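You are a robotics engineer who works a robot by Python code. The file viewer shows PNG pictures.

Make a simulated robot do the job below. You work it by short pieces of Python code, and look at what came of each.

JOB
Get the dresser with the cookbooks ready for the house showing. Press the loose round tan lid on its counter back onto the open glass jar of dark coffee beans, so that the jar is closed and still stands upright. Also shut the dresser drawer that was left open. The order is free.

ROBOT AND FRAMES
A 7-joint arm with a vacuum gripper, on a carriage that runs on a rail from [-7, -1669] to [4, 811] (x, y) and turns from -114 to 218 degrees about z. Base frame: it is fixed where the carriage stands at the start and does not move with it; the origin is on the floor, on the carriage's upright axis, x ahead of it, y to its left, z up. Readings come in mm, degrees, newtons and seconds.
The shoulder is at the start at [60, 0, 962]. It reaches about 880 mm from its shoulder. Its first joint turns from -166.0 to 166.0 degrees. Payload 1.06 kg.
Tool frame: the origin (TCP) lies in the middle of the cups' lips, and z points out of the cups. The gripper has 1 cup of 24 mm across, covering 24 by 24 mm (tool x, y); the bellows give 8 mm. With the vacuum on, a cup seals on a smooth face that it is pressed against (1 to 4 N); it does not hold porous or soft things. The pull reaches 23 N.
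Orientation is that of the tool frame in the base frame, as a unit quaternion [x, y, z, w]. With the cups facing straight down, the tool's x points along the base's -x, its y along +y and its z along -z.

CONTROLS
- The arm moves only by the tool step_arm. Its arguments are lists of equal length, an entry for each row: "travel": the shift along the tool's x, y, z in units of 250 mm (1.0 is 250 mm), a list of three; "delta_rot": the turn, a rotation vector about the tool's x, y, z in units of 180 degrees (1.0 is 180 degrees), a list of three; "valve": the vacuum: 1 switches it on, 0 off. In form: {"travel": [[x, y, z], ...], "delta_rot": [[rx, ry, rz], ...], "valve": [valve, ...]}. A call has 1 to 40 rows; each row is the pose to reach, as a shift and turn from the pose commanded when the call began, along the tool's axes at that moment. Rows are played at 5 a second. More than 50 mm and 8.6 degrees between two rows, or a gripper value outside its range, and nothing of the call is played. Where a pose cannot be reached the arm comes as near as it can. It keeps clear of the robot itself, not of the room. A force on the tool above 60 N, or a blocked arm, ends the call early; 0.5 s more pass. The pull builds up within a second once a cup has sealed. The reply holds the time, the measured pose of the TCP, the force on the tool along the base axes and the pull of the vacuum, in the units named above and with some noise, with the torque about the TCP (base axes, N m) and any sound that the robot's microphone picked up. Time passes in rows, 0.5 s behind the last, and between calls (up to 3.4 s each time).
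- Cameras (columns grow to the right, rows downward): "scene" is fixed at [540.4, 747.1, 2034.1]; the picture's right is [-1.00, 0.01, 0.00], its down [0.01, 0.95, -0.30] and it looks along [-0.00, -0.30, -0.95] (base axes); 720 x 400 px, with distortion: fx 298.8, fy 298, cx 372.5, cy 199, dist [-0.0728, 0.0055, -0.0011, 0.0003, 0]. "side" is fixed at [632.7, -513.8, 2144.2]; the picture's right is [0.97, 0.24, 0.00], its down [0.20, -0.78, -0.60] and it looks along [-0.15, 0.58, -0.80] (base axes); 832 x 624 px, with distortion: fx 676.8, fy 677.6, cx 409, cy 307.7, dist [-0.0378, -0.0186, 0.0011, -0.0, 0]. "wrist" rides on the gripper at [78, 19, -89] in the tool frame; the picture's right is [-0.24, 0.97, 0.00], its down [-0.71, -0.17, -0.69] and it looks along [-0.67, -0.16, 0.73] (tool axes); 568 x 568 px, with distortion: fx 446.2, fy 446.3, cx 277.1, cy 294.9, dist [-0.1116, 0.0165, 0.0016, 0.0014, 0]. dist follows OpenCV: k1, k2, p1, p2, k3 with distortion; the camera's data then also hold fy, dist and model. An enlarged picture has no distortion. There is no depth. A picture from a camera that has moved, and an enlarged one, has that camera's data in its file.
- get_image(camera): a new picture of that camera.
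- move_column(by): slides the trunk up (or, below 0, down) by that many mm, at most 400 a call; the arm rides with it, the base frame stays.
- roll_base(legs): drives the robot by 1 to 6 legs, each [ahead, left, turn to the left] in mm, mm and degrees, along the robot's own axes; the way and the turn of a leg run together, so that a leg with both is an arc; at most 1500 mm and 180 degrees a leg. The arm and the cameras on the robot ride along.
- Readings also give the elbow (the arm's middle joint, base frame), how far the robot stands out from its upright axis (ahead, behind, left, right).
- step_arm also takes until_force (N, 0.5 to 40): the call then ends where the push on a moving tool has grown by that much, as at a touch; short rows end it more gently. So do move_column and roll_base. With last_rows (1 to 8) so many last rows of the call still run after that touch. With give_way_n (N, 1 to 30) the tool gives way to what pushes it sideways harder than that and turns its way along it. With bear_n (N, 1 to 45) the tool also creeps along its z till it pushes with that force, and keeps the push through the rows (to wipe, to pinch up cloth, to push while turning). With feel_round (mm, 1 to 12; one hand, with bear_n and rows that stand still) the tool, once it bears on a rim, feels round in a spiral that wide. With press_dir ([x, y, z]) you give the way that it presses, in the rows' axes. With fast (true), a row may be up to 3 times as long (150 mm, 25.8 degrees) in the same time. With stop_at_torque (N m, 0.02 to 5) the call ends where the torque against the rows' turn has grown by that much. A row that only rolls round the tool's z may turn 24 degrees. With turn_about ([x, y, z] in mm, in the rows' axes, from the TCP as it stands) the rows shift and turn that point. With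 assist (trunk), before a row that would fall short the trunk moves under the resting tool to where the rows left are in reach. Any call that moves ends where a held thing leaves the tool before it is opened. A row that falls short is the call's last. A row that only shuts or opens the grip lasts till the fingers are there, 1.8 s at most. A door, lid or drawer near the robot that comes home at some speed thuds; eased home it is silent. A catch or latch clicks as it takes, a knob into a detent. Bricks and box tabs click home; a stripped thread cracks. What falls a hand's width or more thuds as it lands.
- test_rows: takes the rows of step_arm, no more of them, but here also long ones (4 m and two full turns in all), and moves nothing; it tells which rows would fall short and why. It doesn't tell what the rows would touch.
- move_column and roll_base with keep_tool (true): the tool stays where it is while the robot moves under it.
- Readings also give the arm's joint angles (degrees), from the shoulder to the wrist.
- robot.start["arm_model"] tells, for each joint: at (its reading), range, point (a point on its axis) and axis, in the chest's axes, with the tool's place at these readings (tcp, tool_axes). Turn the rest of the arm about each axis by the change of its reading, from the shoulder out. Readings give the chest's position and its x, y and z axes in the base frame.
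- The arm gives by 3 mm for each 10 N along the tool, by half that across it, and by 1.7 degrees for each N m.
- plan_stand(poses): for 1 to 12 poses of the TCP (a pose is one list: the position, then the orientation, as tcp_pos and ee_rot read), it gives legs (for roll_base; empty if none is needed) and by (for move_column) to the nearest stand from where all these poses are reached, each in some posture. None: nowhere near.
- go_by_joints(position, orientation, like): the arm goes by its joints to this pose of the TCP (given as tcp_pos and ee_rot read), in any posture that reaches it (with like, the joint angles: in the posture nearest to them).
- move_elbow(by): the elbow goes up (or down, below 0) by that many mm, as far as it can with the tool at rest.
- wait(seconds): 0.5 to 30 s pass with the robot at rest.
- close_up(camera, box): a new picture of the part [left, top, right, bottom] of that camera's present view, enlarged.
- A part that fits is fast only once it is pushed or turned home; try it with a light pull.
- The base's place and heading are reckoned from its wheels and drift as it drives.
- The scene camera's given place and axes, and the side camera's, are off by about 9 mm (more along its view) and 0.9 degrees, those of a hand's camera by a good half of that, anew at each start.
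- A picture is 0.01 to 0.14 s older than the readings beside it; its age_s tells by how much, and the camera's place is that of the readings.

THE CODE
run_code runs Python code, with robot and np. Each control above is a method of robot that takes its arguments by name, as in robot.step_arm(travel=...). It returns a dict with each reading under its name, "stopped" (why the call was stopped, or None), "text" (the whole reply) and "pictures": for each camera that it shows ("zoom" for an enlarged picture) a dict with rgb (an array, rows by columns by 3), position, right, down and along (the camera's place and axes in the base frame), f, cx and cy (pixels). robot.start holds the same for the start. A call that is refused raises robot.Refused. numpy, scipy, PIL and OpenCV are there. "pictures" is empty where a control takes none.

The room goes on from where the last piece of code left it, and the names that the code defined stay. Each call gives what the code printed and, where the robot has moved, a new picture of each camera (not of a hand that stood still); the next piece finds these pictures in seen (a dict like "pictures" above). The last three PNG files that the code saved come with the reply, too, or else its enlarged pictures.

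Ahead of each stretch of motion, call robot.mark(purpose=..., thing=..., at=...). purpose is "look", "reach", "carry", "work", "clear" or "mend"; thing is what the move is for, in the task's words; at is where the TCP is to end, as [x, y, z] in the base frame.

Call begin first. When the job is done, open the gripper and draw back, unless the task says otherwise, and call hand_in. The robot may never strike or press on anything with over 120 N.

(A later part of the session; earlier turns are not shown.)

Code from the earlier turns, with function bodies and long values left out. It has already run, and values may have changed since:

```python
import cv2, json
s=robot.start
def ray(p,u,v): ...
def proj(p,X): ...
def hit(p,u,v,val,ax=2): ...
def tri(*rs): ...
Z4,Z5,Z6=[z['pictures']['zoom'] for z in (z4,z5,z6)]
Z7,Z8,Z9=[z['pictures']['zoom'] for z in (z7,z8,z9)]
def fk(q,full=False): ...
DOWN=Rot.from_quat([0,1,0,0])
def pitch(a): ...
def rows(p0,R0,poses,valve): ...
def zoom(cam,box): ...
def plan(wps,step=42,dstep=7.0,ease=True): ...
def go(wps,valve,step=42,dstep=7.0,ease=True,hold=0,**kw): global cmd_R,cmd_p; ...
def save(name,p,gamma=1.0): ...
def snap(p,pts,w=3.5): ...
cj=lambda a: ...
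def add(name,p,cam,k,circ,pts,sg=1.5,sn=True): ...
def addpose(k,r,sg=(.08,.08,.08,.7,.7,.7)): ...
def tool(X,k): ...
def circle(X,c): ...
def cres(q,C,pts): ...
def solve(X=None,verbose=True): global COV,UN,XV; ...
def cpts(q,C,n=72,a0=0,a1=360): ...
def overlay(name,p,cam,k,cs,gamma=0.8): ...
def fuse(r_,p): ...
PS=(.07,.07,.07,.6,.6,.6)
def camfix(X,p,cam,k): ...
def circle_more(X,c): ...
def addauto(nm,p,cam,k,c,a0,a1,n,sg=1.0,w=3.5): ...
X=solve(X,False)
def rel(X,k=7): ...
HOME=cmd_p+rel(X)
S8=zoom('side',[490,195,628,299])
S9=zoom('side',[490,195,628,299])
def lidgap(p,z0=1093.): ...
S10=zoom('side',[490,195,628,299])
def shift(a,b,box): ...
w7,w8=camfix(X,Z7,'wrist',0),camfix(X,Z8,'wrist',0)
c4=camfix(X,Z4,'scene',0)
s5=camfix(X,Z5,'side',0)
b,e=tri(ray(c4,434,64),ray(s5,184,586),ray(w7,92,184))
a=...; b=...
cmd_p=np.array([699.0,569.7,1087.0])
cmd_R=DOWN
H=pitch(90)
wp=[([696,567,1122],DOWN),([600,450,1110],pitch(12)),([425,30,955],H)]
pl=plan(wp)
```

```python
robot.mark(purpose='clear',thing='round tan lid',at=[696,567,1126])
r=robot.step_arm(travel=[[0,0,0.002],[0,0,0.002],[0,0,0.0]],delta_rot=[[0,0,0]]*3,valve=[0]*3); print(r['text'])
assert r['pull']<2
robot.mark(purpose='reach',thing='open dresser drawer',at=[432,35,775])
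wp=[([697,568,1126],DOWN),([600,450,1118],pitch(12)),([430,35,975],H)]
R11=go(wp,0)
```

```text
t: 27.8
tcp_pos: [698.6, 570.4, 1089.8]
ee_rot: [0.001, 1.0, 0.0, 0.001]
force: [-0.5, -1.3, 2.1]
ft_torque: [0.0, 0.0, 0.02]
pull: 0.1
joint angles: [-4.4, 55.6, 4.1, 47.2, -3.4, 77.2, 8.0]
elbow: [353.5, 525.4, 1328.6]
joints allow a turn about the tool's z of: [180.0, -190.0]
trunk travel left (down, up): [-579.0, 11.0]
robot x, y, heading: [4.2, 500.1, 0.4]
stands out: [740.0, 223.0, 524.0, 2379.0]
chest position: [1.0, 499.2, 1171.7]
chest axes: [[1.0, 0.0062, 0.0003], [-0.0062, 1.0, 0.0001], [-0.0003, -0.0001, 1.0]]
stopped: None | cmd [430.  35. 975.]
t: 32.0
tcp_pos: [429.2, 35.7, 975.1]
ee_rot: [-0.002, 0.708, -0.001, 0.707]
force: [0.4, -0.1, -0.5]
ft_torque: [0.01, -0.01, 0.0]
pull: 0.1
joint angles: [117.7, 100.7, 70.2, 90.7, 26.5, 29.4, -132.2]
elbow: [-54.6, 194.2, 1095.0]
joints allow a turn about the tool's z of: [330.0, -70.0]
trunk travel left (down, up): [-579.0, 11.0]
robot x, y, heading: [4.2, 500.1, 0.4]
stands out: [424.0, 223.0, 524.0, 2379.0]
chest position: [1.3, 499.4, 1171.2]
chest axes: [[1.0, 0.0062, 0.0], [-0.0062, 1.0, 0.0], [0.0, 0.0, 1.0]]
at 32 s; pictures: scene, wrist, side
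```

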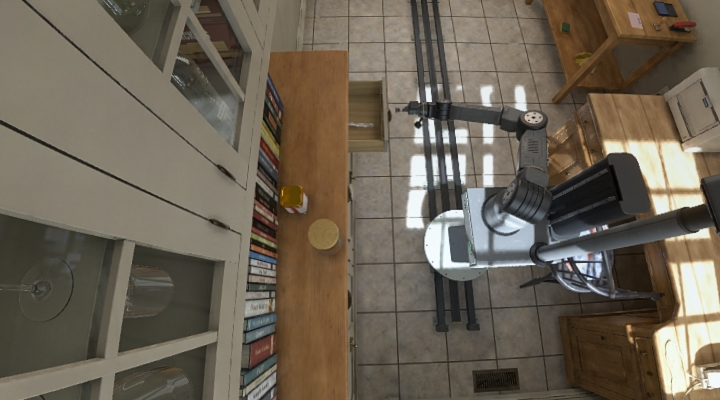

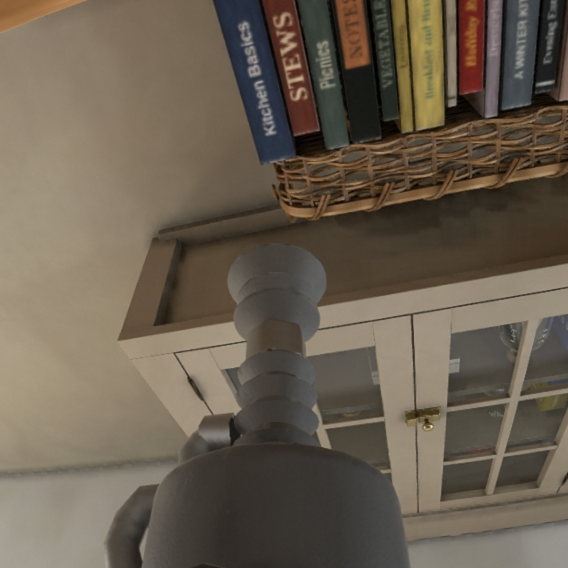

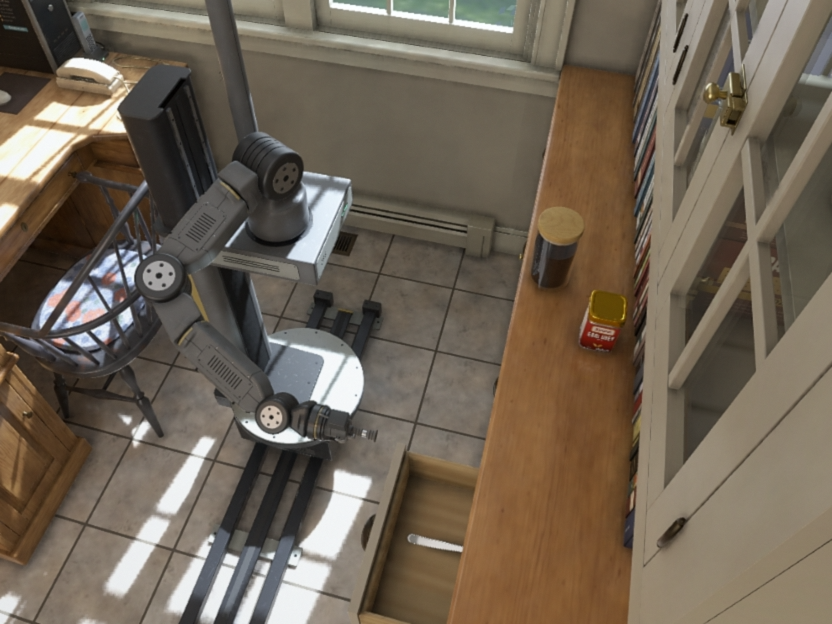

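```python
robot.mark(purpose='reach',thing='open dresser drawer',at=[430,35,770])
r=robot.move_column(by=-205); print(r['text'])
assert r['stopped'] is None and abs(r['tcp_pos'][2]-770)<8
cmd_p=np.array([430,35,r['tcp_pos'][2]]); zz=cmd_p[2]
t=robot.test_rows(**rows(cmd_p,cmd_R,[([550,35,zz],H),([680,35,zz],H)],0))['text']; print(t); assert 'every row' in t
robot.mark(purpose='work',thing='open dresser drawer',at=[660,35,770])
xs=430+np.cumsum([8,10,9,9,11,15,19,21,21,21,20,17,13,9,6])
R12=robot.step_arm(**rows(cmd_p,cmd_R,[([x,35,zz],H) for x in xs],0)); print(R12['stopped'],R12['text'])
cmd_p=np.array([xs[-1],35,zz])
```

```text
t: 34.9
tcp_pos: [430.5, 35.9, 771.6]
ee_rot: [-0.001, 0.708, -0.002, 0.706]
force: [0.9, 0.2, -0.4]
ft_torque: [-0.01, 0.02, 0.03]
pull: 0.0
joint angles: [117.6, 101.1, 70.2, 90.5, 26.3, 29.4, -132.3]
elbow: [-56.3, 193.7, 895.7]
trunk travel left (down, up): [-374.0, 216.0]
robot x, y, heading: [4.2, 500.1, 0.4]
stands out: [425.0, 223.0, 524.0, 2379.0]
chest position: [2.8, 499.5, 970.9]
chest axes: [[1.0, 0.0062, 0.0], [-0.0062, 1.0, 0.0], [0.0, 0.0, 1.0]]
every row is in reach
None t: 38.2
tcp_pos: [636.5, 35.6, 769.7]
ee_rot: [0.0, 0.708, -0.001, 0.706]
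force: [-4.2, -1.2, 1.1]
ft_torque: [-0.03, -0.01, -0.01]
pull: 0.1
joint angles: [82.5, 105.6, 80.0, 58.5, 27.7, 26.4, -129.4]
elbow: [142.1, 189.0, 875.2]
joints allow a turn about the tool's z of: [320.0, -70.0]
trunk travel left (down, up): [-374.0, 216.0]
robot x, y, heading: [4.2, 500.1, 0.4]
stands out: [625.0, 223.0, 524.0, 2379.0]
chest position: [2.6, 499.5, 970.8]
chest axes: [[1.0, 0.0062, 0.0002], [-0.0062, 1.0, 0.0], [-0.0002, 0.0, 1.0]]
at 38 s; pictures: scene, wrist, side
```

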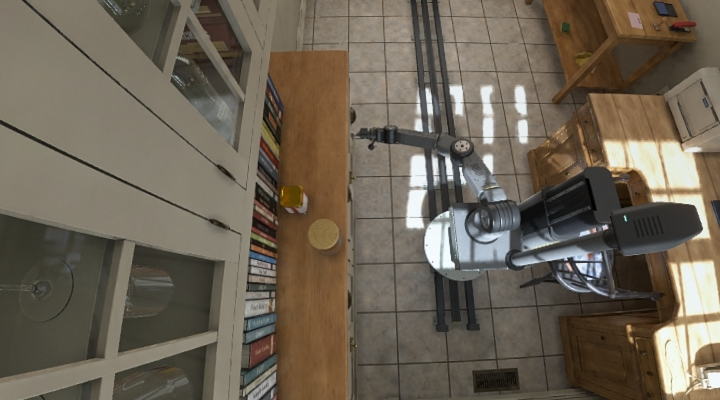

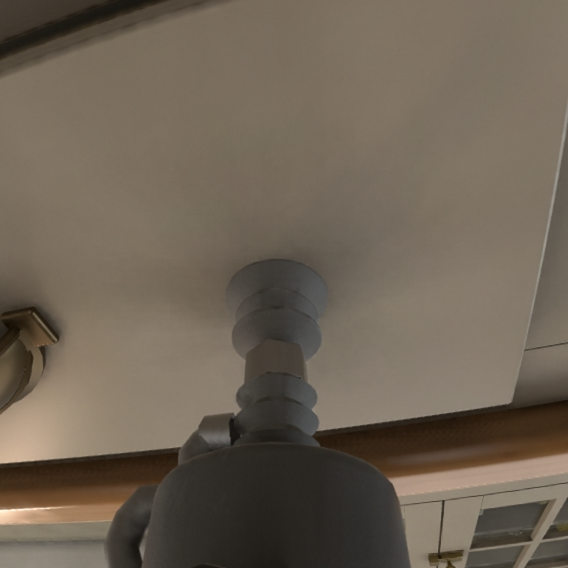

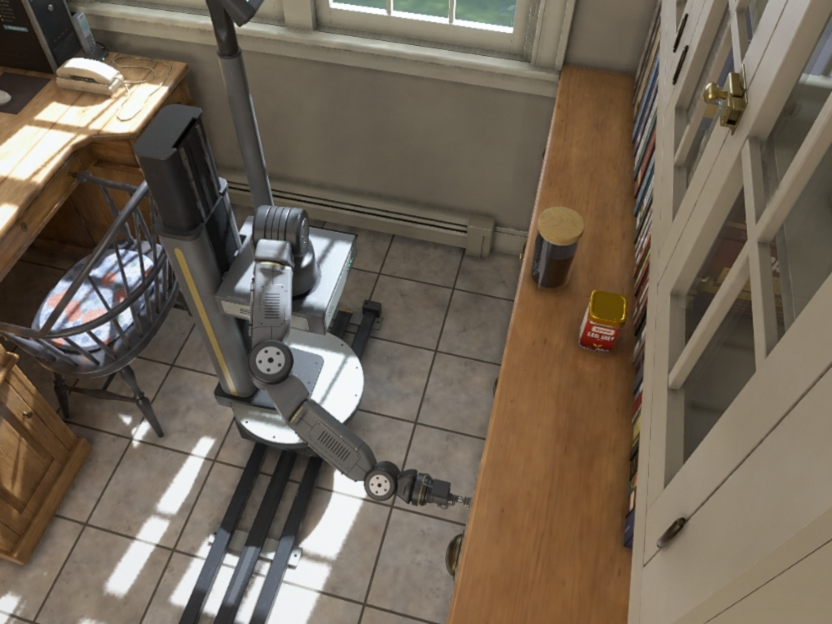

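```python
robot.mark(purpose='work',thing='open dresser drawer',at=[665,35,770])
R13=go([([683,35,zz],H)],0,step=3.5,ease=False,until_force=10)
```

```text
stopped: stopped in row 9: the force on the tool changed by as much as was asked; the commanded pose now lies on the row's line, as far along as the tool got | cmd [660.9  35.3 770.1]
t: 40.6
tcp_pos: [660.9, 35.3, 770.1]
ee_rot: [0.0, 0.707, -0.001, 0.707]
force: [-5.5, 0.8, -0.1]
ft_torque: [0.03, -0.03, -0.02]
pull: 0.0
joint angles: [77.0, 105.5, 80.6, 51.5, 27.9, 28.0, -128.1]
elbow: [169.4, 198.0, 875.0]
joints allow a turn about the tool's z of: [310.0, -70.0]
trunk travel left (down, up): [-377.0, 213.0]
robot x, y, heading: [4.2, 500.1, 0.4]
stands out: [648.0, 223.0, 524.0, 2379.0]
chest position: [2.5, 499.5, 970.8]
chest axes: [[1.0, 0.0063, 0.0003], [-0.0063, 1.0, 0.0], [-0.0003, 0.0, 1.0]]
heard: thud
stopped in row 9: the force on the tool changed by as much as was asked; the commanded pose now lies on the row's line, as far along as the tool got
at 41 s; pictures: scene, wrist, side
```

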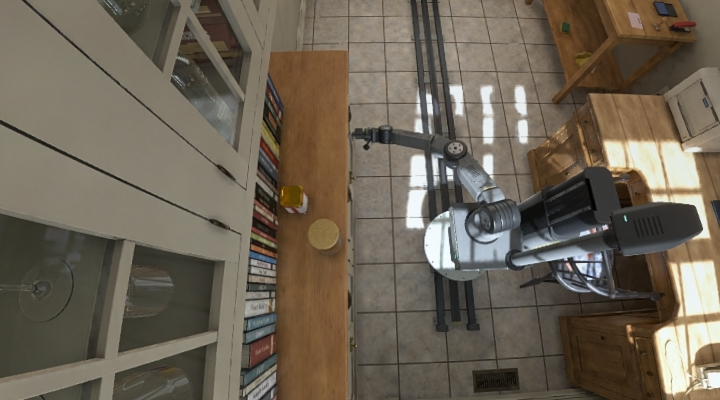

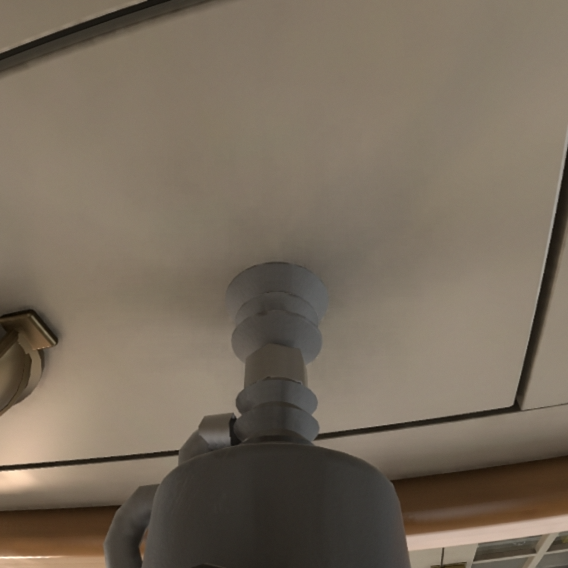

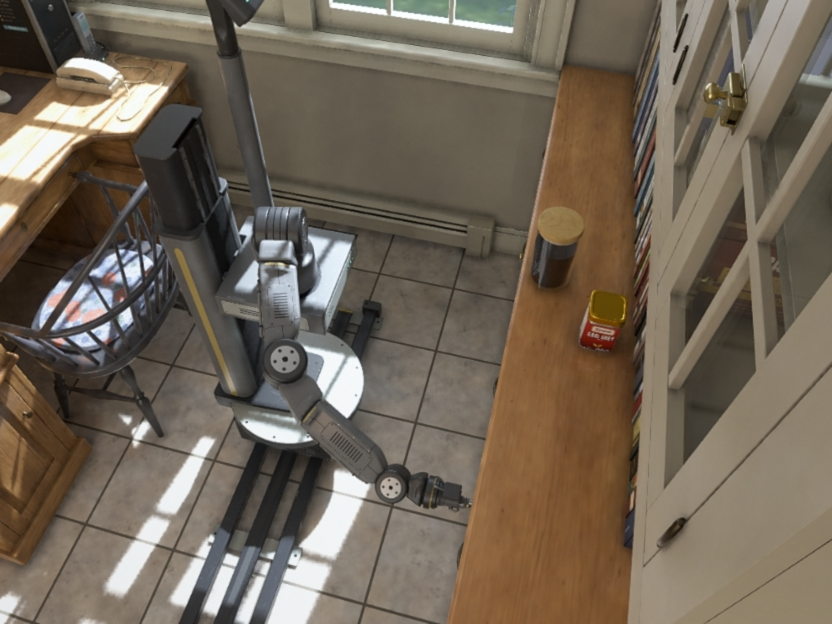

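```python
Wd=zoom('wrist',[440,330,568,458])
robot.mark(purpose='clear',thing='dresser drawer',at=[510,35,770])
R14=go([([510,35,770],H)],0,step=35)
SF=zoom('side',[490,195,628,299]); CF=zoom('scene',[270,60,420,270])
print(lidgap(SF),'jar shift px',shift(S9,SF,[230,330,560,600]),'lid shift px',shift(S9,SF,[280,200,580,315]))
```

```text
stopped: None | cmd [510.  35. 770.]
t: 42.3
tcp_pos: [511.4, 35.6, 770.7]
ee_rot: [0.0, 0.708, -0.002, 0.706]
force: [-0.1, -0.4, -0.3]
ft_torque: [0.0, -0.02, -0.01]
pull: 0.0
joint angles: [105.5, 104.8, 75.5, 81.6, 24.5, 25.1, -130.6]
elbow: [15.6, 183.2, 875.9]
joints allow a turn about the tool's z of: [330.0, -70.0]
trunk travel left (down, up): [-377.0, 213.0]
robot x, y, heading: [4.2, 500.1, 0.4]
stands out: [507.0, 223.0, 524.0, 2379.0]
chest position: [2.9, 499.5, 970.8]
chest axes: [[1.0, 0.0063, -0.0001], [-0.0063, 1.0, 0.0], [0.0001, 0.0, 1.0]]
dx 0.07 gap 0.92 rms 0.98 jar shift px [ 0.27 -0.62] lid shift px [ 0.17 -0.32]
at 42 s; pictures: scene, wrist, side, 114_zoom.png, 116_zoom.png, 117_zoom.png
```

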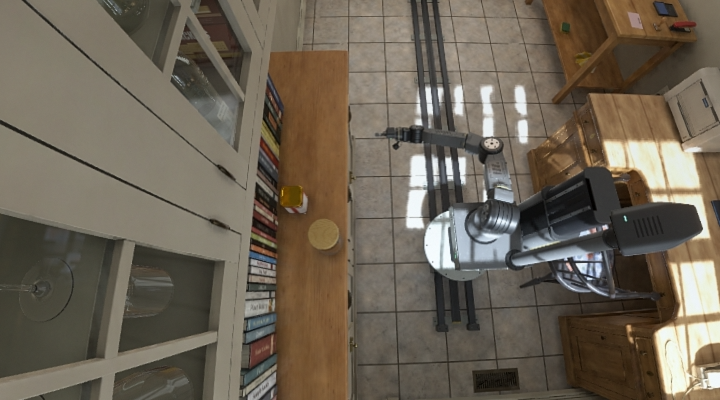

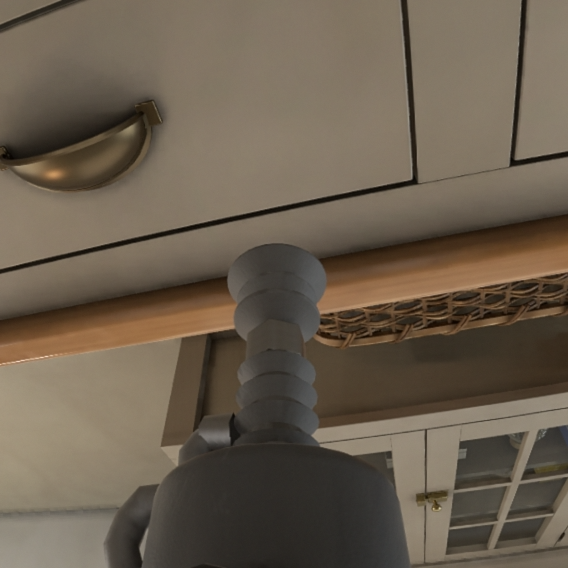

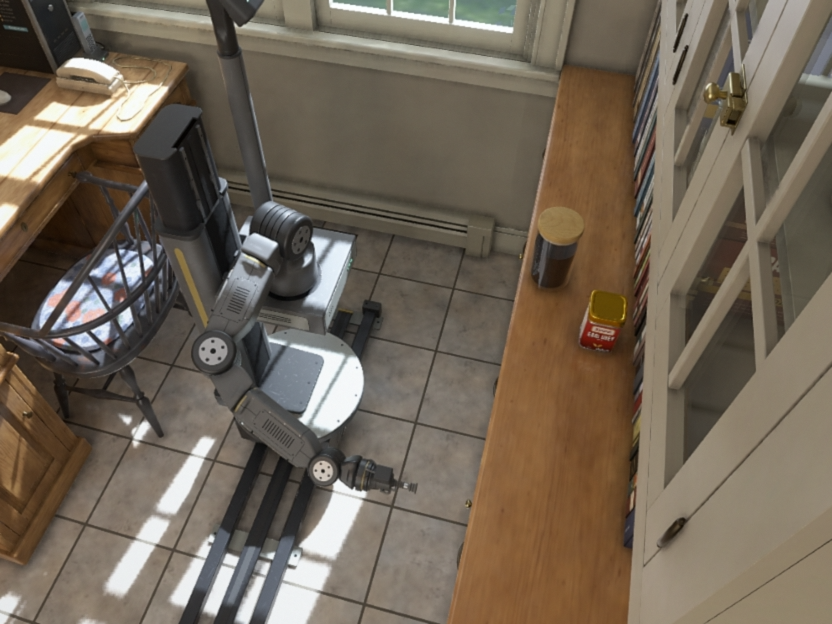

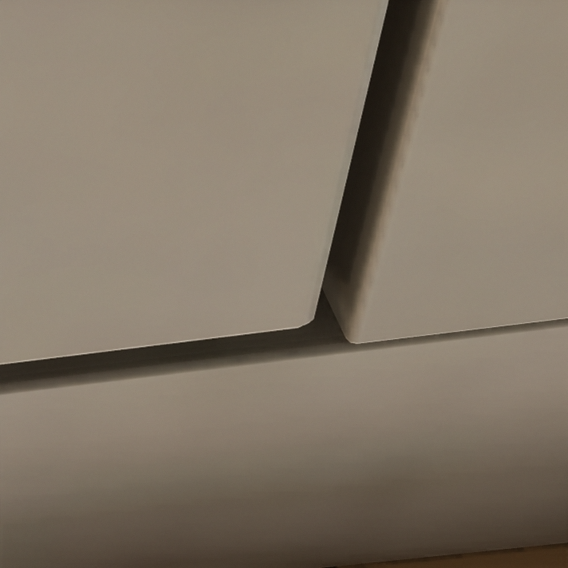

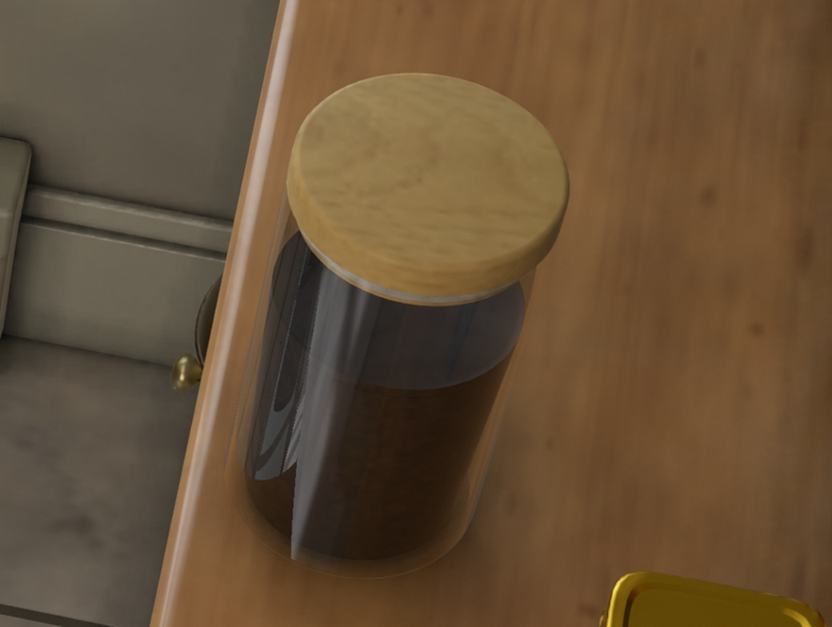

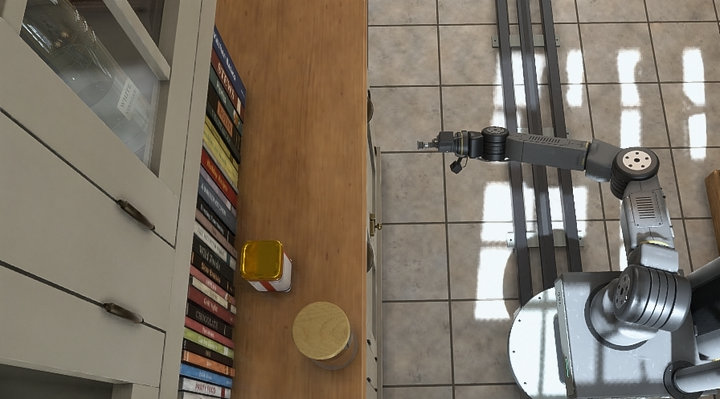

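Request:
hand_in()

```text
Handed in.
```

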